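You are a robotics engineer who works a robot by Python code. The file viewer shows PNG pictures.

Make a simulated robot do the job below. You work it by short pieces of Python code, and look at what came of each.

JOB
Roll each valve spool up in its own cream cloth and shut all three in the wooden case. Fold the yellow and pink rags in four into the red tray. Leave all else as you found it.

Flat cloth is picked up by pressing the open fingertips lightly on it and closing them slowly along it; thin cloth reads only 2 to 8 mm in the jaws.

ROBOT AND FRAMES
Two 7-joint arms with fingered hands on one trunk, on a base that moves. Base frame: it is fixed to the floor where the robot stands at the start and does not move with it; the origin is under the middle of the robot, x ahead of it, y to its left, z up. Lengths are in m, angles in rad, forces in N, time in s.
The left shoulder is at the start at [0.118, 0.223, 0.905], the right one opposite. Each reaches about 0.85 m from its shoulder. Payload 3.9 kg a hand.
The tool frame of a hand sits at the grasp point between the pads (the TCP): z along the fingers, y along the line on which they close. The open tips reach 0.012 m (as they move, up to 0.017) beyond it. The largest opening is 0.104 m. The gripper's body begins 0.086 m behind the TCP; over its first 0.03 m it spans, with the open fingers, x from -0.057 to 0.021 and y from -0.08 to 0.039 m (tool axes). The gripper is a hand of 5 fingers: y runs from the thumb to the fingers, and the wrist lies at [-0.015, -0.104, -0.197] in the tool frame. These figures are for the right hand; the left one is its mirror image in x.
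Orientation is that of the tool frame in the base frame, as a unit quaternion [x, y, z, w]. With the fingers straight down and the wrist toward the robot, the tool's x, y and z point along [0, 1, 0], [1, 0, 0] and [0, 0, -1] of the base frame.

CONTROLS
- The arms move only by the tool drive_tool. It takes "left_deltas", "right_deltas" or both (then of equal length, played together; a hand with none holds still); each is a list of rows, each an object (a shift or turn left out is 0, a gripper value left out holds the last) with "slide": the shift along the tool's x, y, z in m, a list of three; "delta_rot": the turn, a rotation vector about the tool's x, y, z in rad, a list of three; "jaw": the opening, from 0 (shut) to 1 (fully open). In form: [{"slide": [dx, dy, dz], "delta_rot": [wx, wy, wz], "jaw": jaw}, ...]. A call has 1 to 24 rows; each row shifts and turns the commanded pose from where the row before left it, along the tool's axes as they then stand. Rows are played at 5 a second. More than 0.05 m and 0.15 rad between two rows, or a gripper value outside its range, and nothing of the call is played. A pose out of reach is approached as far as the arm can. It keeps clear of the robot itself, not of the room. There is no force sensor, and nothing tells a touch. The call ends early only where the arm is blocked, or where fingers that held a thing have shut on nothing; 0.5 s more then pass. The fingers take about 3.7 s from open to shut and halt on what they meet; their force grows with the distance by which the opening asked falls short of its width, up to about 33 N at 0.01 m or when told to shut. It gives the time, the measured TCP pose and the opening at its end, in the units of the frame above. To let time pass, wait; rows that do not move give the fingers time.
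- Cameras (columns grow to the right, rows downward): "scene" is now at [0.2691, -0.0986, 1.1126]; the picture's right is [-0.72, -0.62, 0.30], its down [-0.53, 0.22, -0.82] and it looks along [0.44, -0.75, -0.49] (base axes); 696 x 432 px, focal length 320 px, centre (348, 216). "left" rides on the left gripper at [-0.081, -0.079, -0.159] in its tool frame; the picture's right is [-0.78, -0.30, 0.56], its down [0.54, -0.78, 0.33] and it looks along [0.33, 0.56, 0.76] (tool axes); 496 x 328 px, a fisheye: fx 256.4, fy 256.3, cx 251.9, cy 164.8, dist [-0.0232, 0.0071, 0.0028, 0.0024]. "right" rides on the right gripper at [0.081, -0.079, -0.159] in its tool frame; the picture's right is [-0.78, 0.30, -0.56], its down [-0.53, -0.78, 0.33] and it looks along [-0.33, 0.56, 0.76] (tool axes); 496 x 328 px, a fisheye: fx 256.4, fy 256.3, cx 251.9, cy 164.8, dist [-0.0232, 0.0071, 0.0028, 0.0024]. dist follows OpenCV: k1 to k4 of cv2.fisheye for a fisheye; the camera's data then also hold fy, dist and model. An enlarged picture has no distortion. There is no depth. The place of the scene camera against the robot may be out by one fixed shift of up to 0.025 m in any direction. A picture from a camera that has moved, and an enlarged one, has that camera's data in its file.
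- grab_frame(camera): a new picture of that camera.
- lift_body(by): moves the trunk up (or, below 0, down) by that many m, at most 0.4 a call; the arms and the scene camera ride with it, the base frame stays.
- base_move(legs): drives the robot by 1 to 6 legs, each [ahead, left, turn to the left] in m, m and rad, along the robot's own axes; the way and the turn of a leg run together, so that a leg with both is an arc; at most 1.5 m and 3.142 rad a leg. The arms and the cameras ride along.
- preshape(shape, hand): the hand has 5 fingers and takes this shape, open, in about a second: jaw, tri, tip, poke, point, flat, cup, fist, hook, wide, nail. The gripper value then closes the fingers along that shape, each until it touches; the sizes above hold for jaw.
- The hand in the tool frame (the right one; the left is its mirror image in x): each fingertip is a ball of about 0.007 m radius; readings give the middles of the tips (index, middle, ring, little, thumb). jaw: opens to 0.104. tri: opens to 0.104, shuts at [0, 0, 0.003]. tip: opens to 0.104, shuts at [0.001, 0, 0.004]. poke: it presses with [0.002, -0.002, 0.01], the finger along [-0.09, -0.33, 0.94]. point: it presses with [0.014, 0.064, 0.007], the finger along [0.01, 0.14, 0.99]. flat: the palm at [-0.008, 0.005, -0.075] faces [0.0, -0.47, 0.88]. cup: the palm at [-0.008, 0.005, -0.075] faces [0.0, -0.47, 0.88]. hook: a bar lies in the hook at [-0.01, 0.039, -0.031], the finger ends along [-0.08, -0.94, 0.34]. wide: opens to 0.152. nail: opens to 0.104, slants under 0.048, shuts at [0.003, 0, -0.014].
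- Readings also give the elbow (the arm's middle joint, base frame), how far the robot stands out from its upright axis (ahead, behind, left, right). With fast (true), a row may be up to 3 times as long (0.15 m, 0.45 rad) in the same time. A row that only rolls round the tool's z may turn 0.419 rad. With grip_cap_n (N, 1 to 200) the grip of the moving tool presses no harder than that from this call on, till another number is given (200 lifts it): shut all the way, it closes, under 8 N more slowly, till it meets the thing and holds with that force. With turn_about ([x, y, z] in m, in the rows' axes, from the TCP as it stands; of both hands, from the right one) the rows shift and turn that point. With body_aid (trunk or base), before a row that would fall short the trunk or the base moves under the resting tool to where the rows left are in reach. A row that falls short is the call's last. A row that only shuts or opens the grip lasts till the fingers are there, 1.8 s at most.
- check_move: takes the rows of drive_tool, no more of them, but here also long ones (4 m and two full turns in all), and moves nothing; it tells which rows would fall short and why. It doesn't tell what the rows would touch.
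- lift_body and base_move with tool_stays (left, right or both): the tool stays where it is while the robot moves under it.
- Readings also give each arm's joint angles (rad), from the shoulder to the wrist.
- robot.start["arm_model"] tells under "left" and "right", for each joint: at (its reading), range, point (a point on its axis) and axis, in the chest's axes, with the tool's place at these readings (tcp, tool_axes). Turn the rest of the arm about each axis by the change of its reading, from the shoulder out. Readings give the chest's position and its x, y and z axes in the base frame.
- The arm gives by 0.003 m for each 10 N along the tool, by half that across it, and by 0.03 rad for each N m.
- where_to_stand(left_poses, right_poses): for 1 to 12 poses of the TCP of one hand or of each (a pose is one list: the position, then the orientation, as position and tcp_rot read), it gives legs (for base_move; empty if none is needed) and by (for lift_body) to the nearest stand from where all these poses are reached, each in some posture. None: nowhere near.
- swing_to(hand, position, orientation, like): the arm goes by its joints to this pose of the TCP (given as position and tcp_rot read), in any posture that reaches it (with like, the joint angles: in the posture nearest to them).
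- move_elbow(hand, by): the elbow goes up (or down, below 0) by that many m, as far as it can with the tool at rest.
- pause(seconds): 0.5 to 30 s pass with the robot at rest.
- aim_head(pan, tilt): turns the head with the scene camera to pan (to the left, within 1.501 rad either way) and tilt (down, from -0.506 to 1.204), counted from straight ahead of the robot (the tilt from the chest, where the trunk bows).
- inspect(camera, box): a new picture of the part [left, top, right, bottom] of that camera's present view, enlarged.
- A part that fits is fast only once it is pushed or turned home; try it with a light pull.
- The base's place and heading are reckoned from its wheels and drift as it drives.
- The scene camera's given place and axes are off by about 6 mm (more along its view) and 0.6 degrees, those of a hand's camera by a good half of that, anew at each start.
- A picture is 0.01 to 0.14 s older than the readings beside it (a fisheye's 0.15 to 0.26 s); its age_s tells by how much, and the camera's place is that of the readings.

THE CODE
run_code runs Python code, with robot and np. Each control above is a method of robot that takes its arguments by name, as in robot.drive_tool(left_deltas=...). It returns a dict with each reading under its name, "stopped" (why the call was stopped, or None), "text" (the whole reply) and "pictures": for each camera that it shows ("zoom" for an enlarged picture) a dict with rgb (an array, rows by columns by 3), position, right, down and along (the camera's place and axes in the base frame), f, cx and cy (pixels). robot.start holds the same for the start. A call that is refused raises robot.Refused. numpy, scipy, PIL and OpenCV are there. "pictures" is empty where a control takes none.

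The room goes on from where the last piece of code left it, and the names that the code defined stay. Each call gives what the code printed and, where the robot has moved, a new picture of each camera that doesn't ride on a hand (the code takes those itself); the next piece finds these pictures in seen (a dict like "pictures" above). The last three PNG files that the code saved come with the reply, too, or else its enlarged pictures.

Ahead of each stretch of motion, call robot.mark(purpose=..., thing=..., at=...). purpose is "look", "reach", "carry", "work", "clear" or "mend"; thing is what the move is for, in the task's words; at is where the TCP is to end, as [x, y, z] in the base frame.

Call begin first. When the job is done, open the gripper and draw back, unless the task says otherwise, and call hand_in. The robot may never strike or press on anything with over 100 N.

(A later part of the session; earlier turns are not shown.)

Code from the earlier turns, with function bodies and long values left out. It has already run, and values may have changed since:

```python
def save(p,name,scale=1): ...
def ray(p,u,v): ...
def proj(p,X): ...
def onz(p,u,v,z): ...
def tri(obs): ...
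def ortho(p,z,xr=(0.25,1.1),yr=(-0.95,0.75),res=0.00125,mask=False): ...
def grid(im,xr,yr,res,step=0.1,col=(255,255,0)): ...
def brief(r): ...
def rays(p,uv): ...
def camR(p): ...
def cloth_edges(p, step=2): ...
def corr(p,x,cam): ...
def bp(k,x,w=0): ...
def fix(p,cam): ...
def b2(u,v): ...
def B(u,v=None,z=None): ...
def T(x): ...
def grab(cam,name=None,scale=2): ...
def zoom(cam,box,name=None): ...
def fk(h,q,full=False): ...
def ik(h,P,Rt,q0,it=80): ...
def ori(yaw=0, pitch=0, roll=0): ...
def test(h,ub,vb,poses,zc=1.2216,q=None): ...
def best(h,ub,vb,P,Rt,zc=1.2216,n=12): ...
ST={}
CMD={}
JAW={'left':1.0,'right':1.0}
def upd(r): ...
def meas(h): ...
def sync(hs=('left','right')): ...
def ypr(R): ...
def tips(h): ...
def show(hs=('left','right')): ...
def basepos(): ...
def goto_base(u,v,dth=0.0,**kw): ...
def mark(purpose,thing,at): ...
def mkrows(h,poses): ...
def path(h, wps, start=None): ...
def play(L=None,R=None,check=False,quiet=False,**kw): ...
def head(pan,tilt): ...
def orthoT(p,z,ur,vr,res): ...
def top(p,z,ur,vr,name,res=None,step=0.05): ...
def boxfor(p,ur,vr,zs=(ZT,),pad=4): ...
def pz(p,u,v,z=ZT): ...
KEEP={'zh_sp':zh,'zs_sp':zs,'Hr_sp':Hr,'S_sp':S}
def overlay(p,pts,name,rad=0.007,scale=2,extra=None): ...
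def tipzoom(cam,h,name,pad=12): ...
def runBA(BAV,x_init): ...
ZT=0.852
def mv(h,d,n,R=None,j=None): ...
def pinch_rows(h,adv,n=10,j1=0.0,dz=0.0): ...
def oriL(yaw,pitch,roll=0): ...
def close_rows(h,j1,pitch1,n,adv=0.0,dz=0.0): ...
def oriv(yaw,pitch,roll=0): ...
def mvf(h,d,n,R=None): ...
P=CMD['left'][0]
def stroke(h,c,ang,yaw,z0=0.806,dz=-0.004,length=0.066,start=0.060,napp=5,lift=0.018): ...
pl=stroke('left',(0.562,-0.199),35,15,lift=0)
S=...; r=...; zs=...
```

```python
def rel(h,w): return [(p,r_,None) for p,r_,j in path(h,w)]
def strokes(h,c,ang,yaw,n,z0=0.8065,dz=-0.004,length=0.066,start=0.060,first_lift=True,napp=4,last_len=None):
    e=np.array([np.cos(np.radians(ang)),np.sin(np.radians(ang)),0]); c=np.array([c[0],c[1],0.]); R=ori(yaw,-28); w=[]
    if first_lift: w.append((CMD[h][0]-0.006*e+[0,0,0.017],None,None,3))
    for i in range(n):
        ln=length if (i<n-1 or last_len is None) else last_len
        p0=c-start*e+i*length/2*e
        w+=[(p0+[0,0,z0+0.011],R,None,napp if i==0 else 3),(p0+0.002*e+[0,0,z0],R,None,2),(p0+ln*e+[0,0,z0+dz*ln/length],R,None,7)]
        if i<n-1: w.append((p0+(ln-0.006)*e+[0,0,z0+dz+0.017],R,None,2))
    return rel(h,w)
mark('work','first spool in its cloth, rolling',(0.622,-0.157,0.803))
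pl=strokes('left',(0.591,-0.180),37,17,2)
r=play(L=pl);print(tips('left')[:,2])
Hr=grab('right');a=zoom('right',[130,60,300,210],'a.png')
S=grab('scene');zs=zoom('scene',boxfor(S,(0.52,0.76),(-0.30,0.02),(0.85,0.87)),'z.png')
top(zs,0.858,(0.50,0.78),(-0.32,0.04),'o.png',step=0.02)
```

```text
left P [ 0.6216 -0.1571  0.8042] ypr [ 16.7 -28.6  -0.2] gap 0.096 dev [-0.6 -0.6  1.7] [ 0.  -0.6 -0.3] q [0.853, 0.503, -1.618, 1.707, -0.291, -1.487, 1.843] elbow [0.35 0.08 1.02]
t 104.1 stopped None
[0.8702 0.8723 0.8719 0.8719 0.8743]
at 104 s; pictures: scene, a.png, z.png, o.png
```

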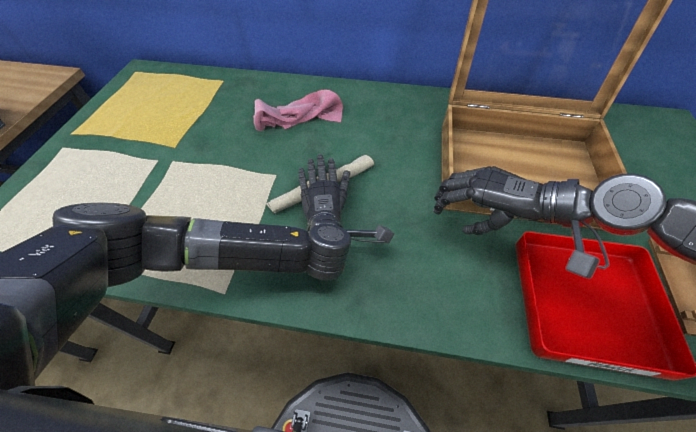

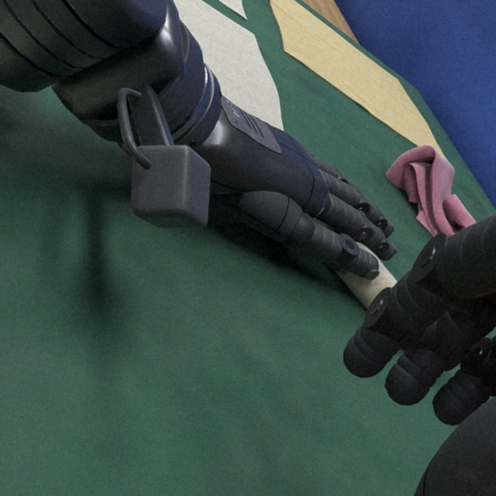

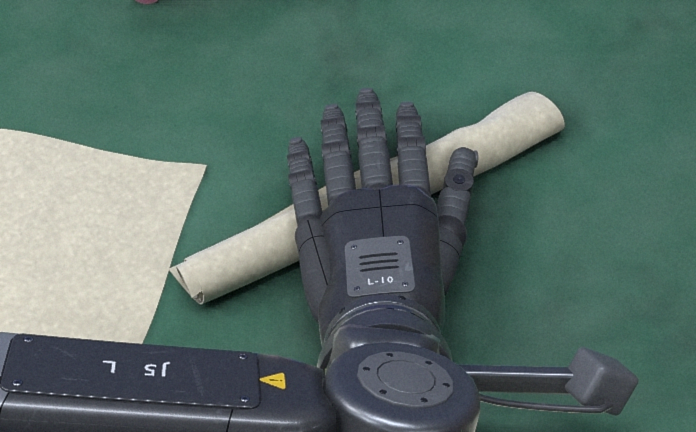

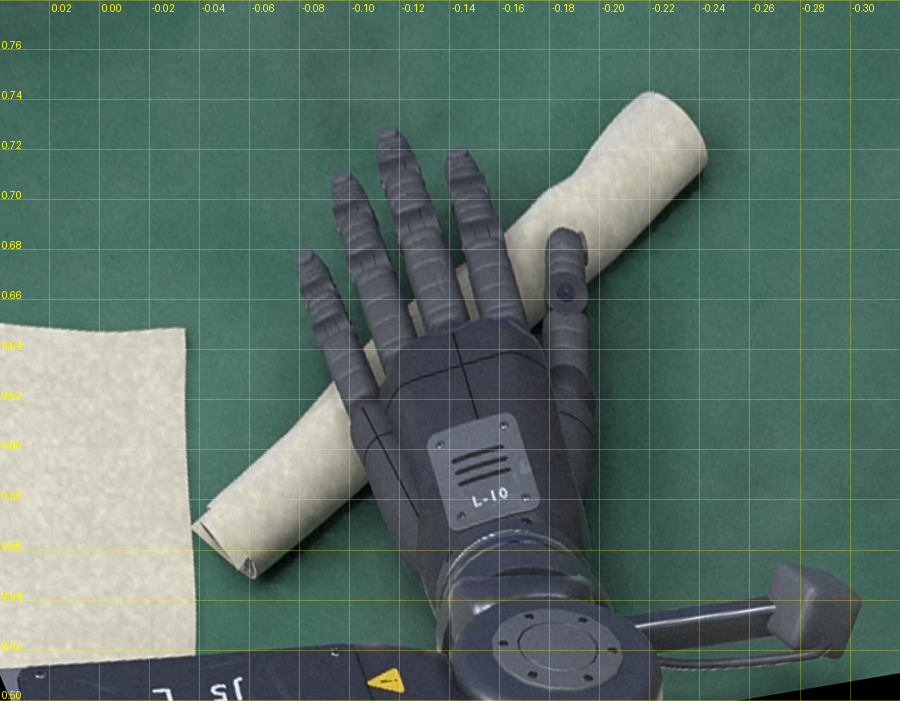

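```python
mark('reach','first rolled spool',(0.644,-0.141,0.864))
P=CMD['left'][0]
pl=rel('left',[(P+[-0.008,-0.004,0.03],None,None,3),((0.54,-0.03,0.92),ori(0,-18),None,6),((0.48,0.08,0.97),ori(-15,-5),None,8)])
pr=path('right',[((0.545,-0.395,0.935),ori(68,-23),0.45,4),((0.60,-0.26,0.94),ori(52,-8),0.48,7),((0.644,-0.141,0.905),ori(42,0),0.5,6)])
r=play(L=pl,R=pr,check=True)
if 'every row' in r['text']:
    r=play(L=pl,R=pr)
    Hr=grab('right','hr.png');Hl=grab('left','hl.png')
    top(Hr,0.864,(0.52,0.78),(-0.28,0.0),'o.png',step=0.02)
```

```text
left rows 17 max step 0.037 rot 0.076
right rows 17 max step 0.029 rot 0.067
every row is in reach
left fingertips at the last pose, as now bent (base frame): [[0.554, 0.122, 1.001], [0.568, 0.144, 0.999], [0.562, 0.167, 1.002], [0.543, 0.191, 1.013], [0.511, 0.098, 1.023]]
right fingertips at the last pose, as now bent (base frame): [[0.671, -0.022, 0.9], [0.684, -0.033, 0.9], [0.698, -0.043, 0.904], [0.711, -0.051, 0.916], [0.636, -0.073, 0.901]]
left P [0.4792 0.0788 0.9703] ypr [-14.9  -4.9   0.2] gap 0.0 dev [-0.8 -1.2  0.3] [0.2 0.  0.1] q [1.185, 1.707, -1.443, 2.269, 1.082, -0.656, 0.518] elbow [0.11 0.26 1.23]
right P [ 0.6428 -0.14    0.9047] ypr [42.  -0.1  0.3] gap 0.0508 dev [-1.2  1.  -0.3] [0.3 0.1 0. ] q [1.33, 0.038, -1.585, 1.236, 0.977, -0.906, 0.628] elbow [ 0.45 -0.5   1.14]
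t 108.7 stopped None
at 109 s; pictures: scene, hr.png, hl.png, o.png
```

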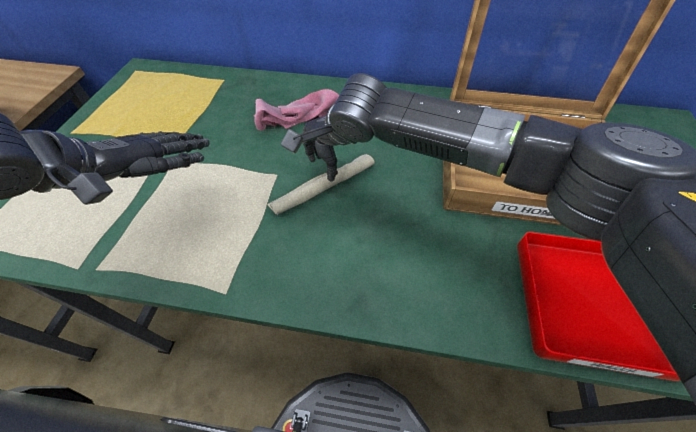

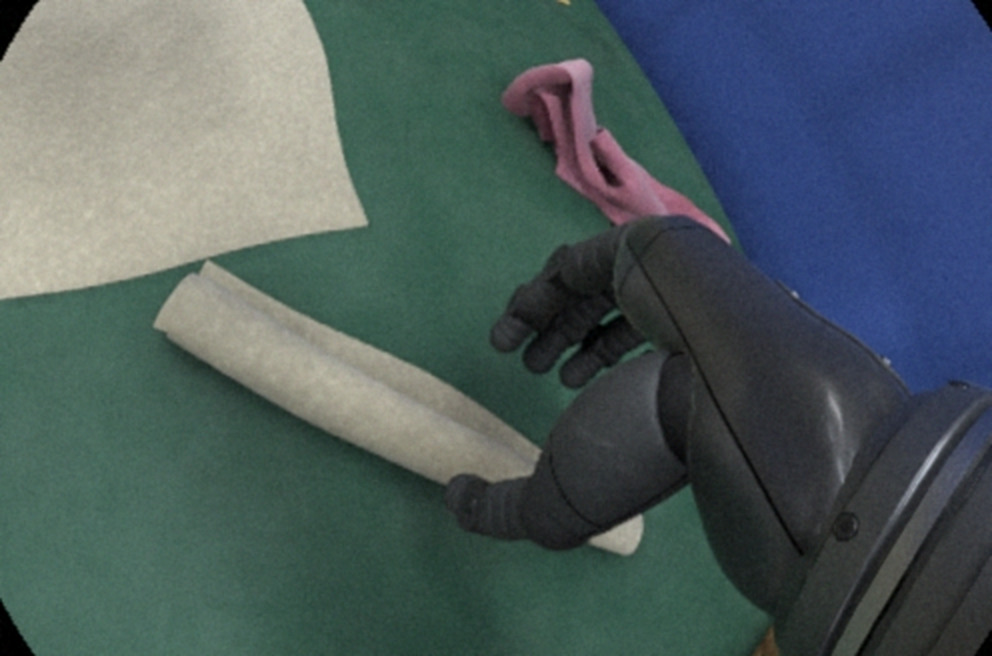

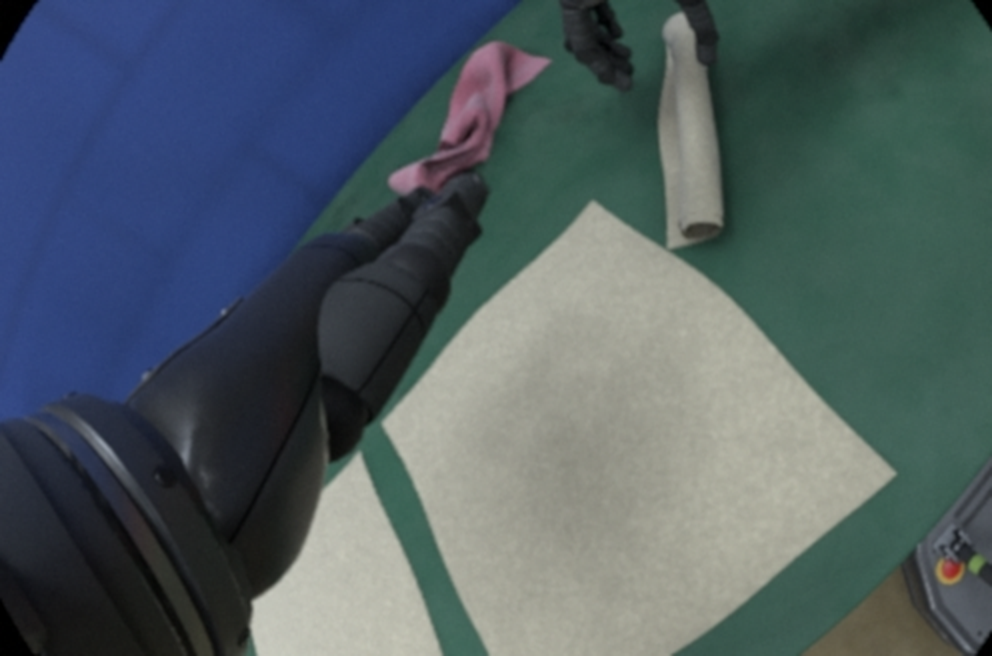

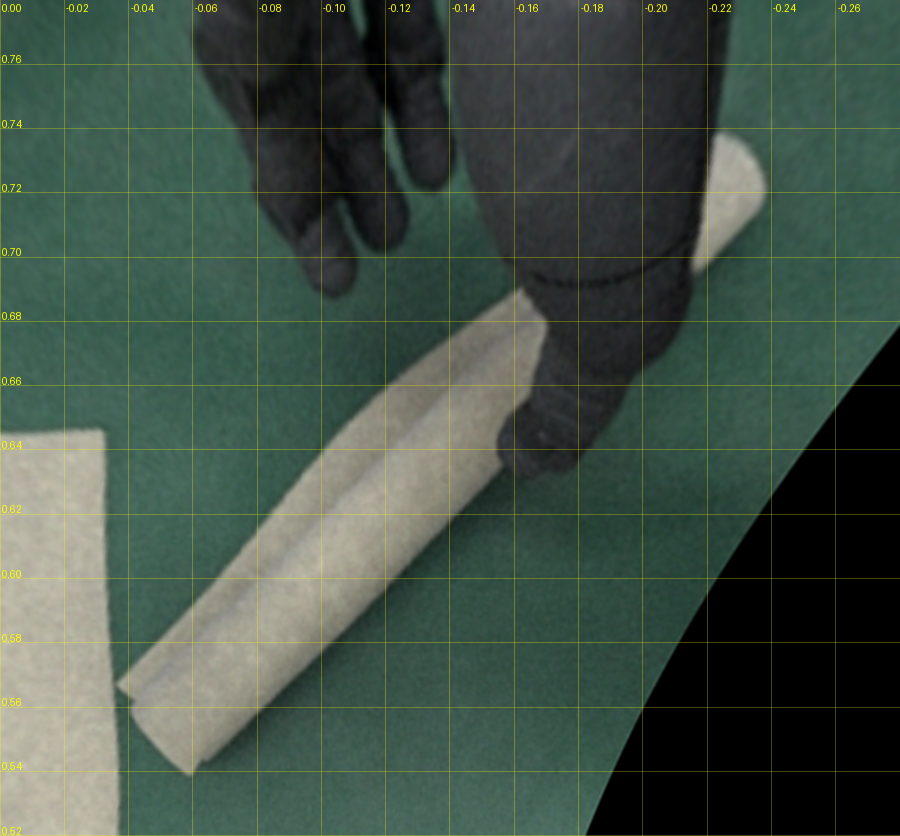

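```python
sync(['right'])
r=play(R=path('right',[((0.638,-0.139,0.8645),ori(43,-2),0.5,5)]))
P,Rr=CMD['right']
r=play(R=[(P,Rr,j) for j in (0.43,0.36,0.29,0.22,0.15,0.10,0.10)],grip_cap_n=12)
print(ST['right_fingertips'])
mark('carry','first rolled spool into the wooden case',(0.795,-0.562,0.875))
r=play(R=mv('right',(0,0,0.05),5))
print(ST['right_fingertips'])
Hr=grab('right','hr.png');Hl=grab('left')
a=zoom('left',[270,0,400,130],'a.png')
S=grab('scene');zs=zoom('scene',boxfor(S,(0.52,0.76),(-0.28,-0.02),(0.85,0.93)),'z.png')
```

```text
right P [ 0.6385 -0.1394  0.8636] ypr [42.8 -1.8  0. ] gap 0.0508 dev [ 0.5 -0.4 -0.9] [-0.1  0.2 -0.2] q [1.248, 0.04, -1.611, 1.216, 0.88, -0.822, 0.649] elbow [ 0.45 -0.5   1.11]
t 110.1 stopped None
right P [ 0.6383 -0.1395  0.8638] ypr [42.9 -2.  -0. ] gap 0.0229 dev [ 0.3 -0.5 -0.7] [-0.1  0.  -0.1] q [1.25, 0.042, -1.611, 1.218, 0.876, -0.822, 0.651] elbow [ 0.45 -0.5   1.11]
t 112.7 stopped None
[[0.0051, 0.0189, 0.0043], [-0.0111, 0.018, 0.0029], [-0.0287, 0.0179, 0.0008], [-0.0414, 0.0158, -0.0116], [0.0005, -0.017, 0.0031]]
right P [ 0.6388 -0.1397  0.9136] ypr [42.8 -1.8  0.1] gap 0.0191 dev [ 0.8 -0.7 -0.9] [-0.   0.3 -0.2] q [1.333, 0.065, -1.58, 1.293, 0.942, -0.901, 0.656] elbow [ 0.45 -0.51  1.14]
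t 114.2 stopped None
[[0.0061, 0.0183, 0.0045], [-0.0107, 0.0183, 0.0039], [-0.0276, 0.0144, 0.0022], [-0.043, 0.0139, -0.0121], [0.002, -0.0173, 0.0035]]
at 115 s; pictures: scene, hr.png, a.png, z.png
```

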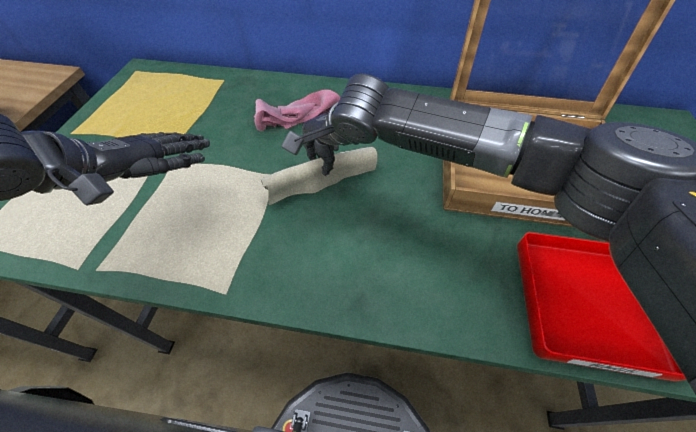

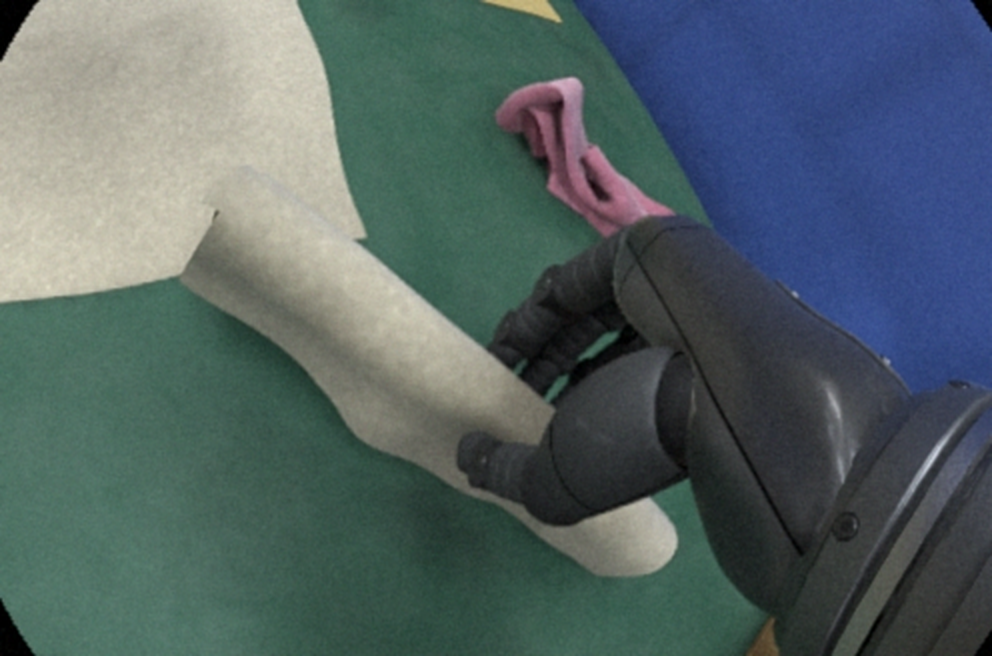

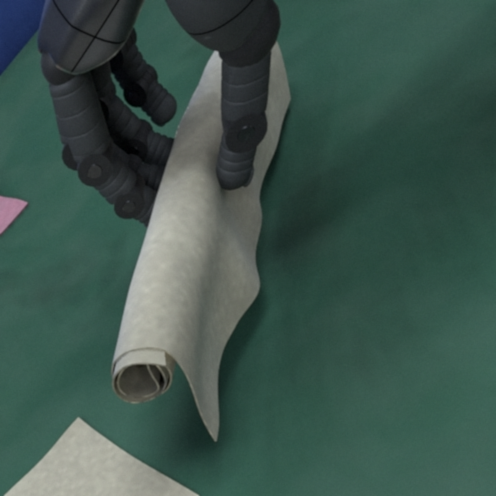

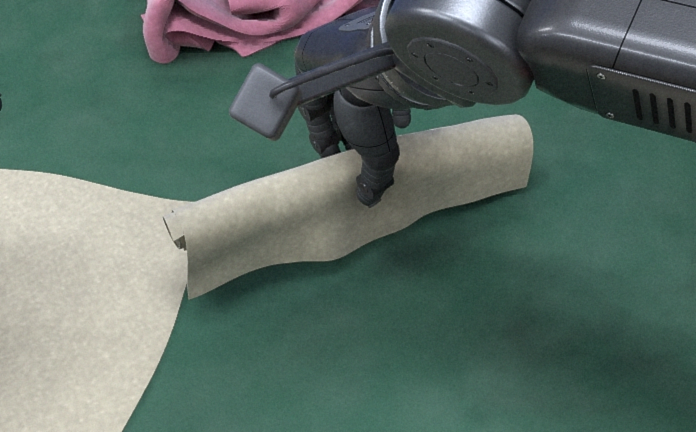

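```python
Sc=fix(KEEP['S_c1']['raw'],'scene')
top(Sc,0.92,(0.56,0.92),(-0.80,-0.34),'o.png',step=0.02)
top(Hr,0.918,(0.52,0.78),(-0.28,0.0),'o2.png',step=0.02)
X,e=tri([(a,142,378),(zs,178,230)]);print(T(X),e)
```

```text
[ 0.5723 -0.0451  0.9184] [0.0009, 0.0009]
at 115 s; pictures: o.png, o2.png
```

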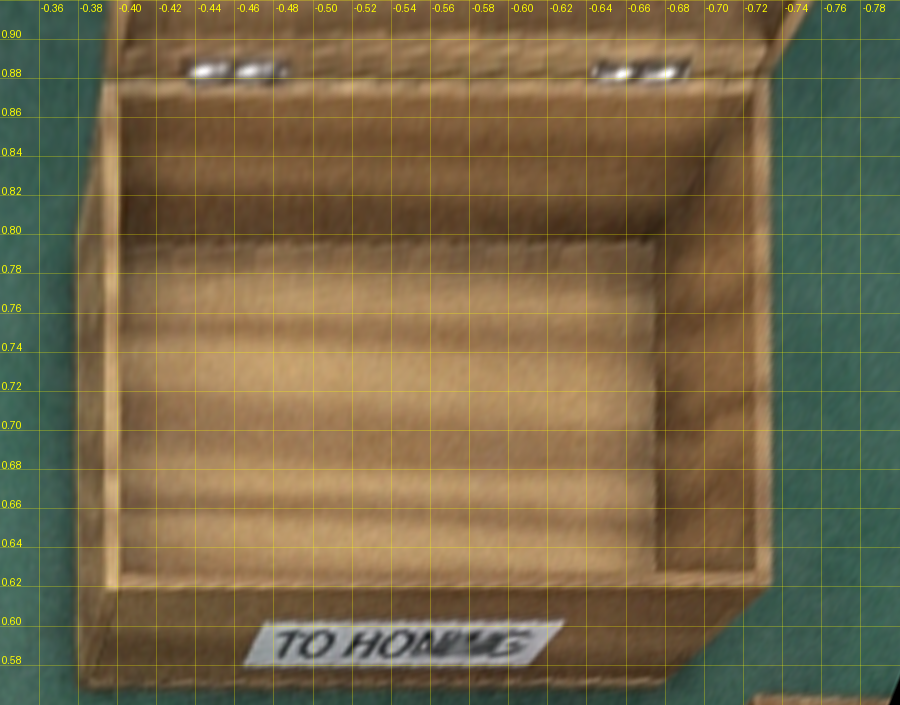

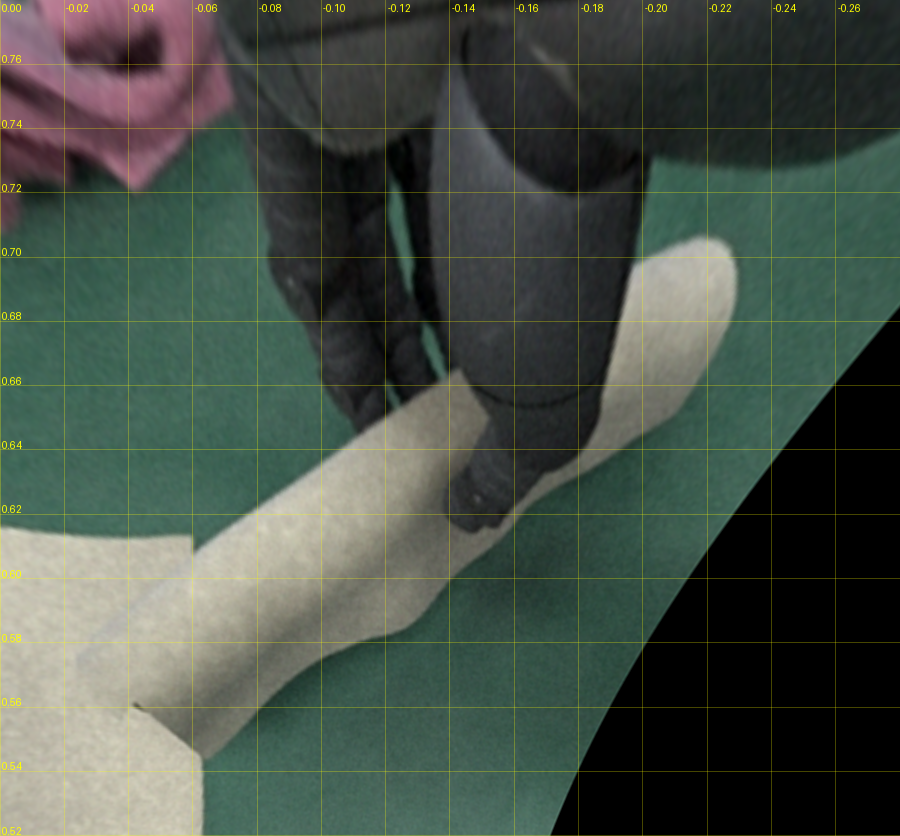

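```python
pr=path('right',[((0.655,-0.20,0.985),ori(38,-3),0.05,5),((0.77,-0.49,1.0),ori(14,-6),0.05,10),((0.812,-0.555,0.955),ori(8,-8),0.05,6),((0.812,-0.555,0.925),ori(8,-8),0.05,3)])
r=play(R=pr,check=True)
if 'every row' in r['text']:
    r=play(R=pr); print(ST['right_fingertips'])
    Hr=grab('right','hr.png')
    top(Hr,0.925,(0.60,0.92),(-0.76,-0.36),'o.png',step=0.02)
```

```text
right rows 24 max step 0.038 rot 0.051
every row is in reach
right fingertips at the last pose, as now bent (base frame): [[0.9, -0.425, 0.923], [0.903, -0.441, 0.924], [0.905, -0.459, 0.927], [0.906, -0.474, 0.939], [0.866, -0.439, 0.92]]
right P [ 0.8133 -0.5556  0.9254] ypr [ 7.9 -7.9 -0.5] gap 0.0194 dev [ 1.3 -0.6  0.4] [-0.5  0.1 -0.2] q [1.311, 0.642, -1.435, 1.044, 1.091, -0.695, 0.424] elbow [ 0.4  -0.69  1.15]
t 120.0 stopped None
[[0.0062, 0.0192, 0.0054], [-0.0108, 0.0176, 0.0032], [-0.0279, 0.0151, 0.0019], [-0.043, 0.0139, -0.0121], [0.001, -0.0169, 0.0032]]
at 120 s; pictures: scene, hr.png, o.png
```

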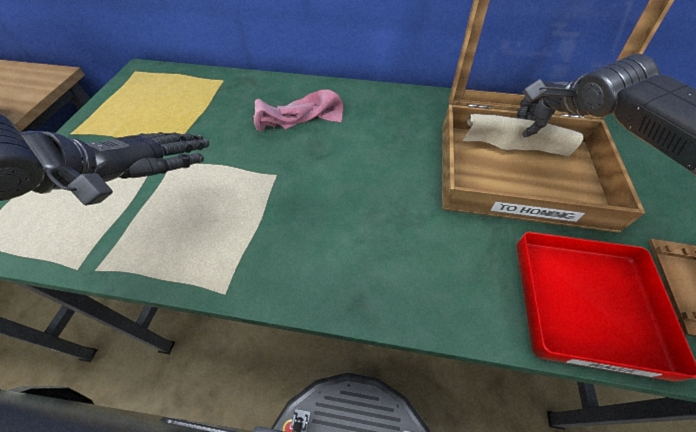

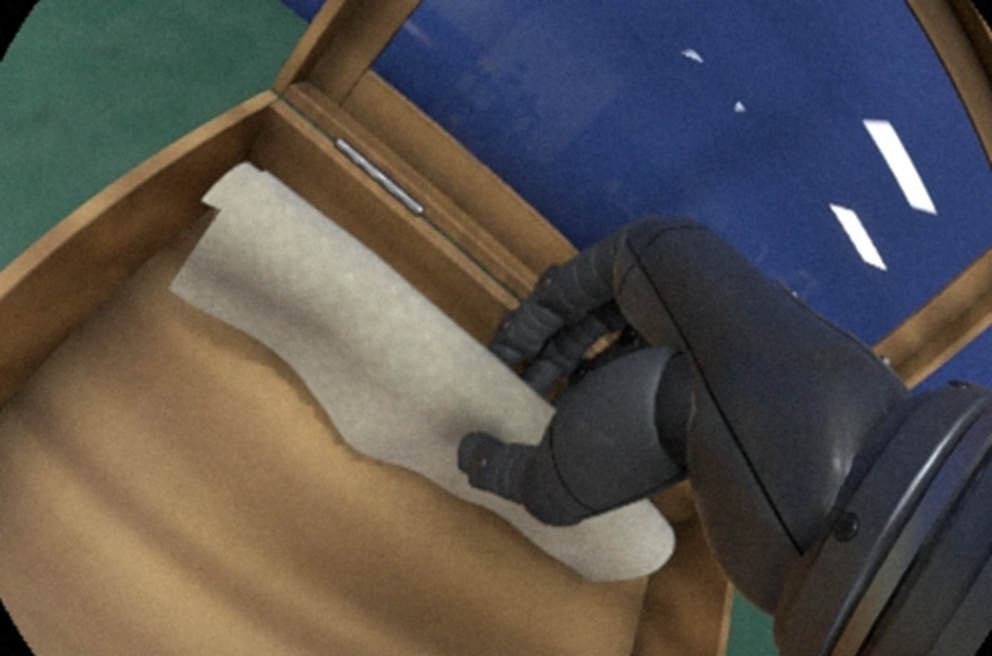

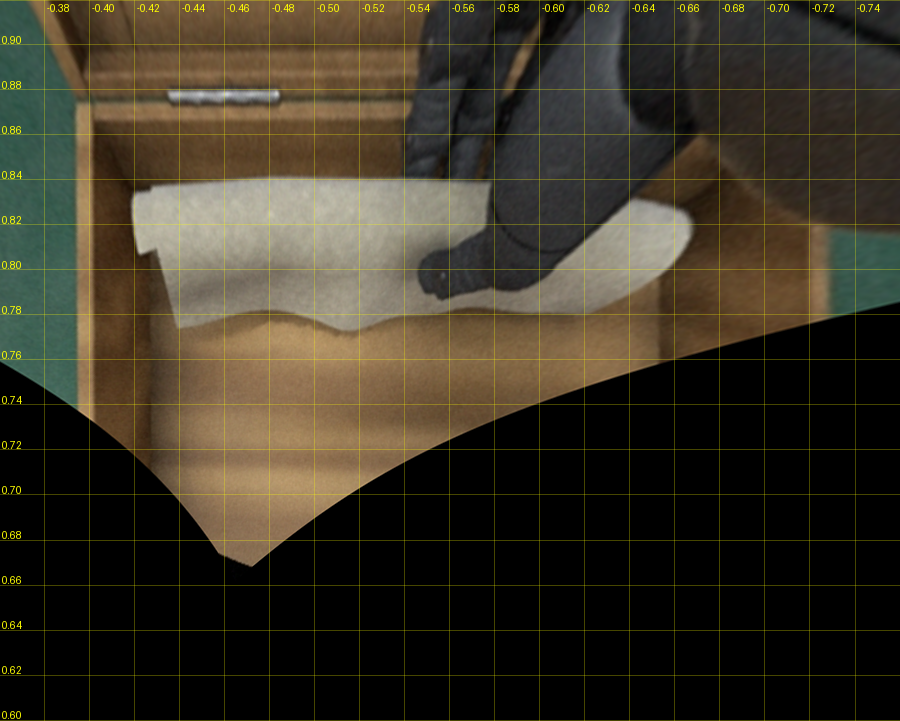

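```python
pr=path('right',[((0.813,-0.559,0.910),ori(8,-8),0.05,2),((0.795,-0.56,0.893),ori(8,-6),0.05,3),((0.781,-0.56,0.873),ori(7,-3),0.05,4)])
r=play(R=pr)
mark('clear','first rolled spool',(0.76,-0.57,0.97))
pr=path('right',[((0.781,-0.56,0.873),ori(5,-3),0.36,6),((0.781,-0.56,0.885),ori(5,-3),0.42,2),((0.77,-0.565,0.97),ori(8,-3),0.42,6)])
r=play(R=pr)
Hr=grab('right','hr.png')
S=grab('scene');zs=zoom('scene',boxfor(S,(0.62,0.88),(-0.74,-0.39),(0.85,0.92)),'z.png')
```

```text
right P [ 0.7815 -0.561   0.8747] ypr [ 7.1 -2.9 -0.4] gap 0.0197 dev [ 0.5 -1.   1.7] [-0.4  0.1  0.1] q [1.257, 0.665, -1.485, 1.079, 1.086, -0.7, 0.473] elbow [ 0.39 -0.69  1.14]
t 122.2 stopped None
right P [ 0.7704 -0.5654  0.9708] ypr [ 7.7 -2.9 -0.2] gap 0.0423 dev [ 0.4 -0.4  0.8] [-0.2  0.1 -0.3] q [1.398, 0.768, -1.447, 1.257, 1.148, -0.885, 0.468] elbow [ 0.38 -0.72  1.18]
t 125.3 stopped None
at 125 s; pictures: scene, hr.png, z.png
```

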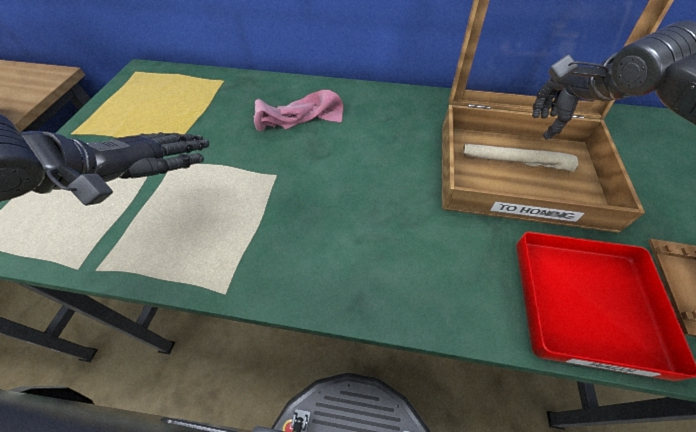

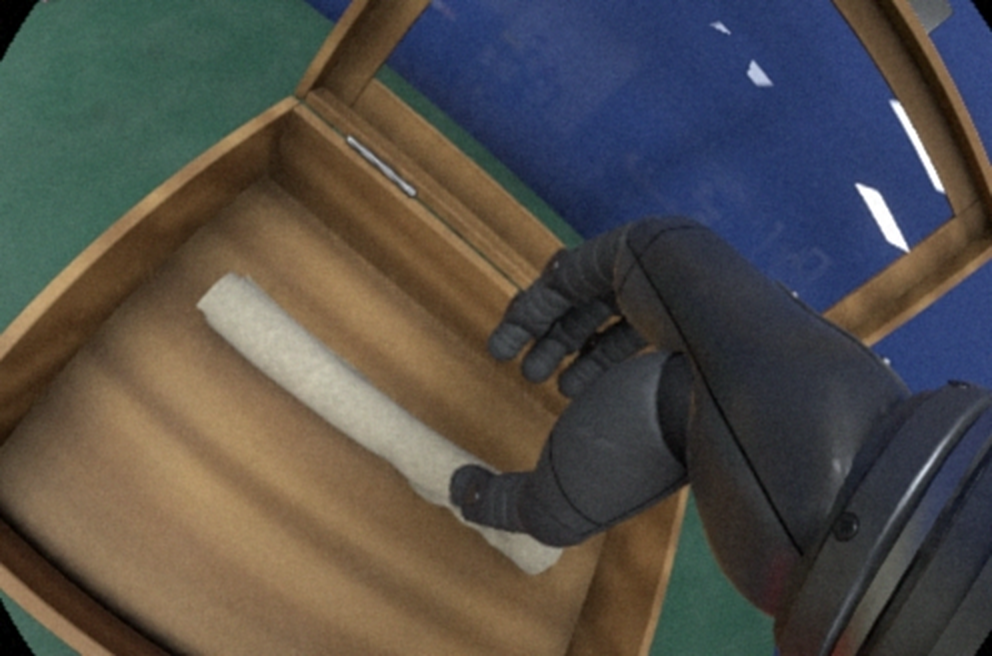

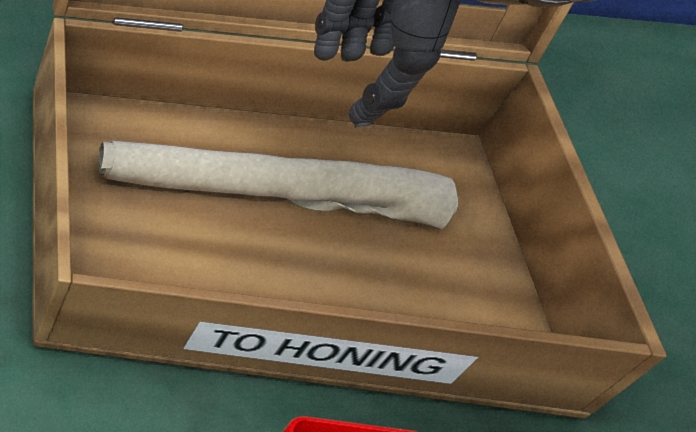

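```python
head(-0.6,0.85)
S=grab('scene');zs=zoom('scene',boxfor(S,(0.40,0.64),(-0.98,-0.72)),'z.png'); top(zs,0.878,(0.40,0.64),(-0.98,-0.72),'o.png',step=0.02)
top(fix(KEEP['zs_sp']['raw'],'scene'),0.878,(0.40,0.64),(-0.98,-0.72),'o2.png',step=0.02)
r=robot.check_move(right_deltas=mkrows('right',[(np.array([0.6,-0.75,0.97]),ori(50),0.36),(np.array([0.514,-0.855,0.93]),ori(88),0.36),(np.array([0.514,-0.855,0.876]),ori(88),0.36)]));print(r['text'])
```

```text
every row is in reach
right fingertips at the last pose, as now bent (base frame): [[0.621, -0.747, 0.874], [0.638, -0.745, 0.874], [0.654, -0.743, 0.878], [0.669, -0.739, 0.89], [0.633, -0.804, 0.875]]
at 127 s; pictures: scene, z.png, o.png, o2.png
```

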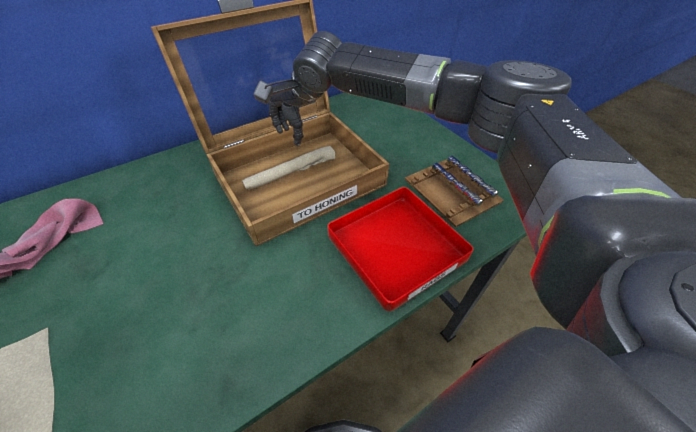

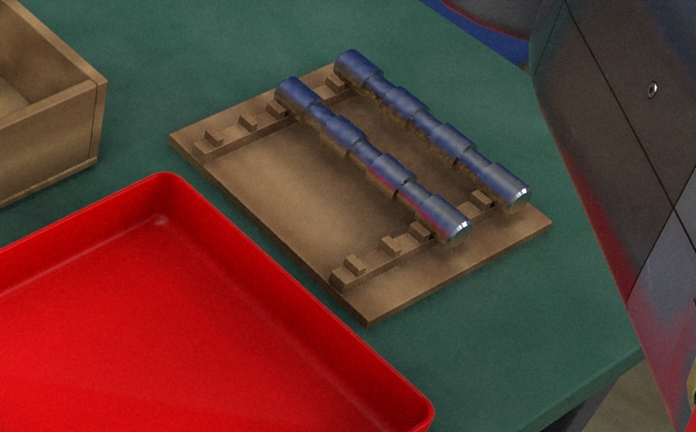

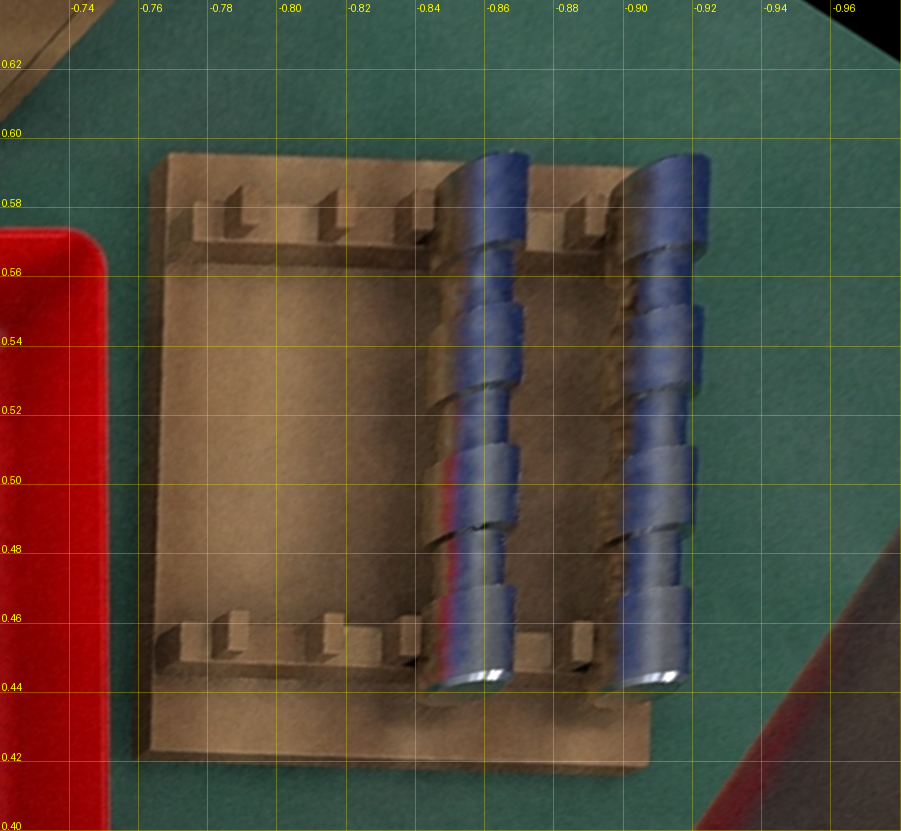

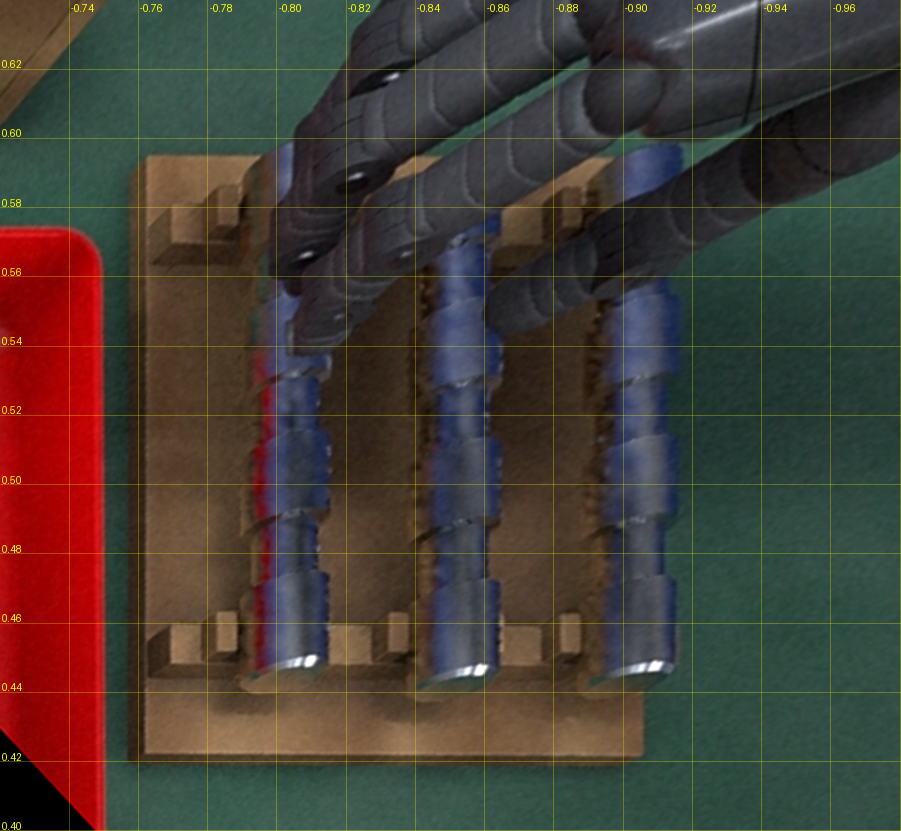

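```python
sync(['right'])
mark('reach','second valve spool',(0.513,-0.8565,0.876))
pr=path('right',[((0.62,-0.74,0.975),ori(55),0.36,9),((0.513,-0.8565,0.92),ori(88.3),0.36,9),((0.513,-0.8565,0.876),ori(88.3),0.36,5)])
r=play(R=pr)
print(tips('right'))
Hr=grab('right');zh=zoom('right',boxfor(Hr,(0.43,0.61),(-0.92,-0.81),(0.86,0.89)),'zh.png')
S=grab('scene');zs=zoom('scene',boxfor(S,(0.45,0.58),(-0.90,-0.82),(0.86,0.90)),'z.png')
```

```text
right P [ 0.515  -0.858   0.8749] ypr [88.6  0.   0. ] gap 0.0377 dev [ 2.  -1.5 -1.1] [-0.  -0.   0.3] q [1.1, 1.086, -1.257, 0.548, 2.105, -1.672, -2.15] elbow [ 0.29 -0.79  1.15]
t 132.4 stopped None
[[ 0.5098 -0.8319  0.8711]
 [ 0.5267 -0.833   0.871 ]
 [ 0.5437 -0.8313  0.8752]
 [ 0.558  -0.83    0.8868]
 [ 0.5144 -0.8843  0.8723]]
at 132 s; pictures: scene, zh.png, z.png
```

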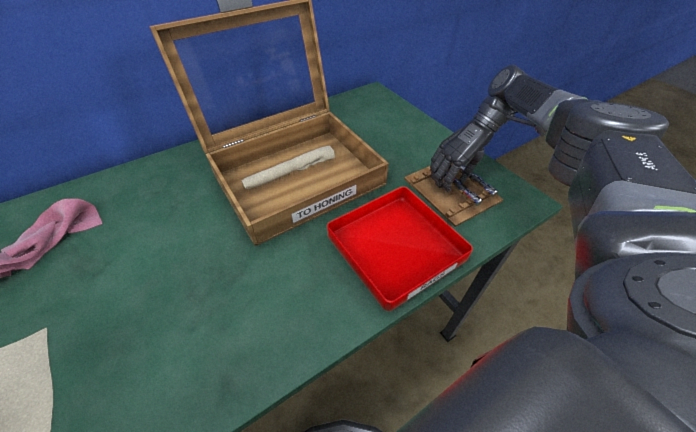

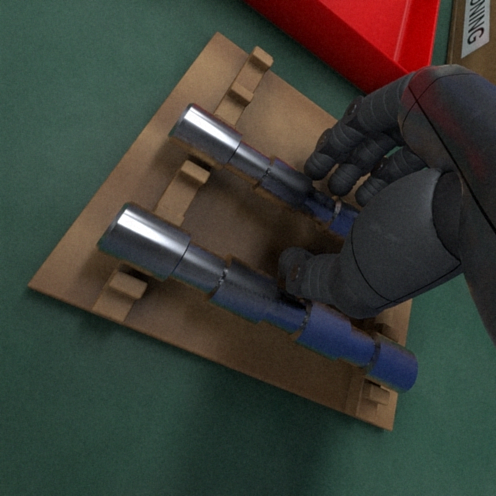

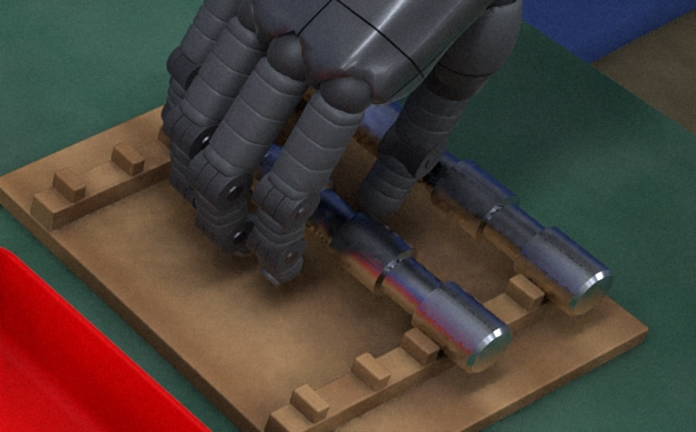

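```python
P,Rr=CMD['right']
r=play(R=[(P+[-0.001,0.001,0.002],Rr,j) for j in (0.28,0.2,0.12,0.05,0.05,0.05)],grip_cap_n=12)
print(ST['right_fingertips'])
mark('carry','second valve spool onto its cream cloth',(0.485,0.10,0.866))
r=play(R=mv('right',(0,0.005,0.055),6))
print(ST['right_fingertips'])
Hr=grab('right');zh=zoom('right',[190,60,370,290],'zh.png')
S=grab('scene');zs=zoom('scene',boxfor(S,(0.43,0.61),(-0.92,-0.78),(0.86,0.96)),'z.png')
```

```text
right P [ 0.5138 -0.8569  0.8759] ypr [88.6 -0.1 -0. ] gap 0.018 dev [ 1.8 -1.4 -2.1] [ 0.1 -0.   0.3] q [1.093, 1.101, -1.253, 0.581, 2.11, -1.665, -2.136] elbow [ 0.29 -0.79  1.15]
t 135.1 stopped None
[[0.0061, 0.0148, 0.0035], [-0.0111, 0.0146, 0.0032], [-0.0268, 0.0162, 0.001], [-0.0424, 0.0134, -0.0125], [0.0007, -0.0143, 0.0023]]
right P [ 0.5134 -0.8516  0.9311] ypr [88.5 -0.1 -0. ] gap 0.0177 dev [ 1.4 -1.1 -1.9] [ 0.1 -0.   0.2] q [1.161, 1.197, -1.213, 0.759, 2.082, -1.71, -1.997] elbow [ 0.27 -0.81  1.17]
t 137.3 stopped None
[[0.0059, 0.0159, 0.0042], [-0.0111, 0.0146, 0.0032], [-0.0273, 0.0152, 0.0007], [-0.0424, 0.0134, -0.0125], [0.0007, -0.0143, 0.0023]]
at 137 s; pictures: scene, zh.png, z.png
```

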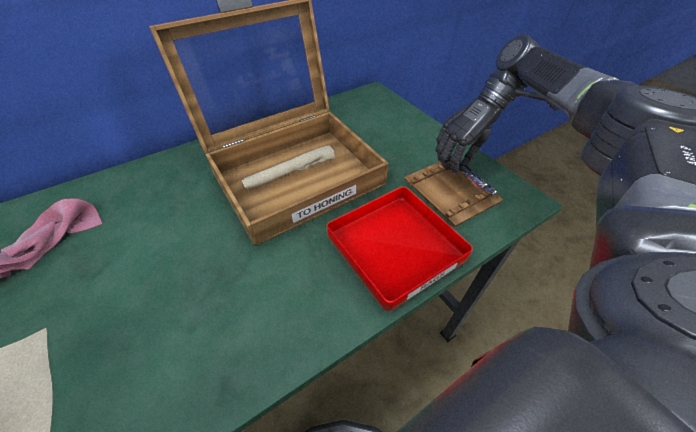

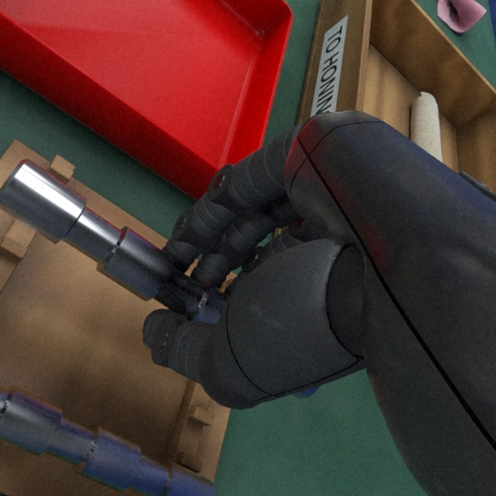

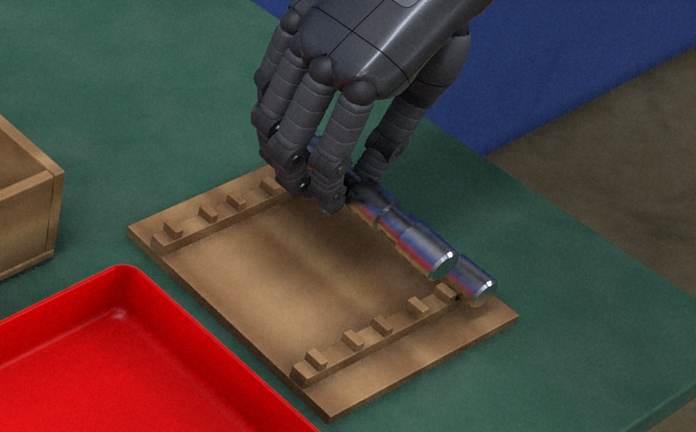

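```python
Xn,e=tri([(zs,444,264),(zh,13,186)]);Xn=T(Xn);P,Rr=meas('right');print(Xn,e,Rr.T@(Xn-P))
X2,e=tri([(zs,386,216),(zh,113,252)]);X2=T(X2);print(X2,e,Rr.T@(X2-P))
```

```text
[ 0.4381 -0.8414  0.935 ] [0.0015, 0.0015] [ 0.0755  0.0082 -0.0039]
[ 0.4807 -0.8439  0.9347] [0.0015, 0.0015] [ 0.0329  0.0068 -0.0036]
at 137 s; pictures: none, as the robot has not moved
```

```python
sync(['right'])
pr=path('right',[((0.508,-0.76,0.965),ori(76),None,5),((0.505,-0.32,0.965),ori(16),None,12),((0.505,-0.20,0.945),ori(0),None,6)])
r=play(R=pr)
r=upd(robot.preshape(shape='jaw',hand='left')); JAW['left']=1.0
r=goto_base(0.10,-0.006)
head(0.15,0.95)
show()
S=grab('scene');Hl=grab('left');Hr=grab('right','hr.png')
top(Hl,ZT,(0.32,0.72),(-0.15,0.30),'o.png',step=0.02)
top(S,ZT,(0.32,0.72),(-0.15,0.30),'o2.png',step=0.02)
```

```text
right P [ 0.5038 -0.2     0.9454] ypr [ 0.4 -0.2 -0.1] gap 0.0191 dev [-1.2  0.   0.4] [-0.1 -0.2  0.4] q [1.138, 0.079, -1.435, 1.897, 0.504, -1.852, 1.571] elbow [ 0.43 -0.51  1.08]
t 143.0 stopped None
base (array([0.1001, 0.0003]), -0.002999999999999975) None
left P [0.4654 0.3622 0.9701] ypr [-15.5  -5.    0.2] gap 0.0992 dev [ 0.1 -0.   0.1] [0. 0. 0.] q [1.183, 1.705, -1.447, 2.267, 1.08, -0.653, 0.52] elbow [0.1  0.55 1.23]
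right P [0.4876 0.0828 0.9452] ypr [-0.2 -0.2 -0.1] gap 0.018 dev [ 0.   0.1 -0.1] [0. 0. 0.] q [1.138, 0.079, -1.435, 1.895, 0.504, -1.852, 1.571] elbow [ 0.41 -0.23  1.08]
t 148.3 stopped None
at 148 s; pictures: scene, hr.png, o.png, o2.png
```

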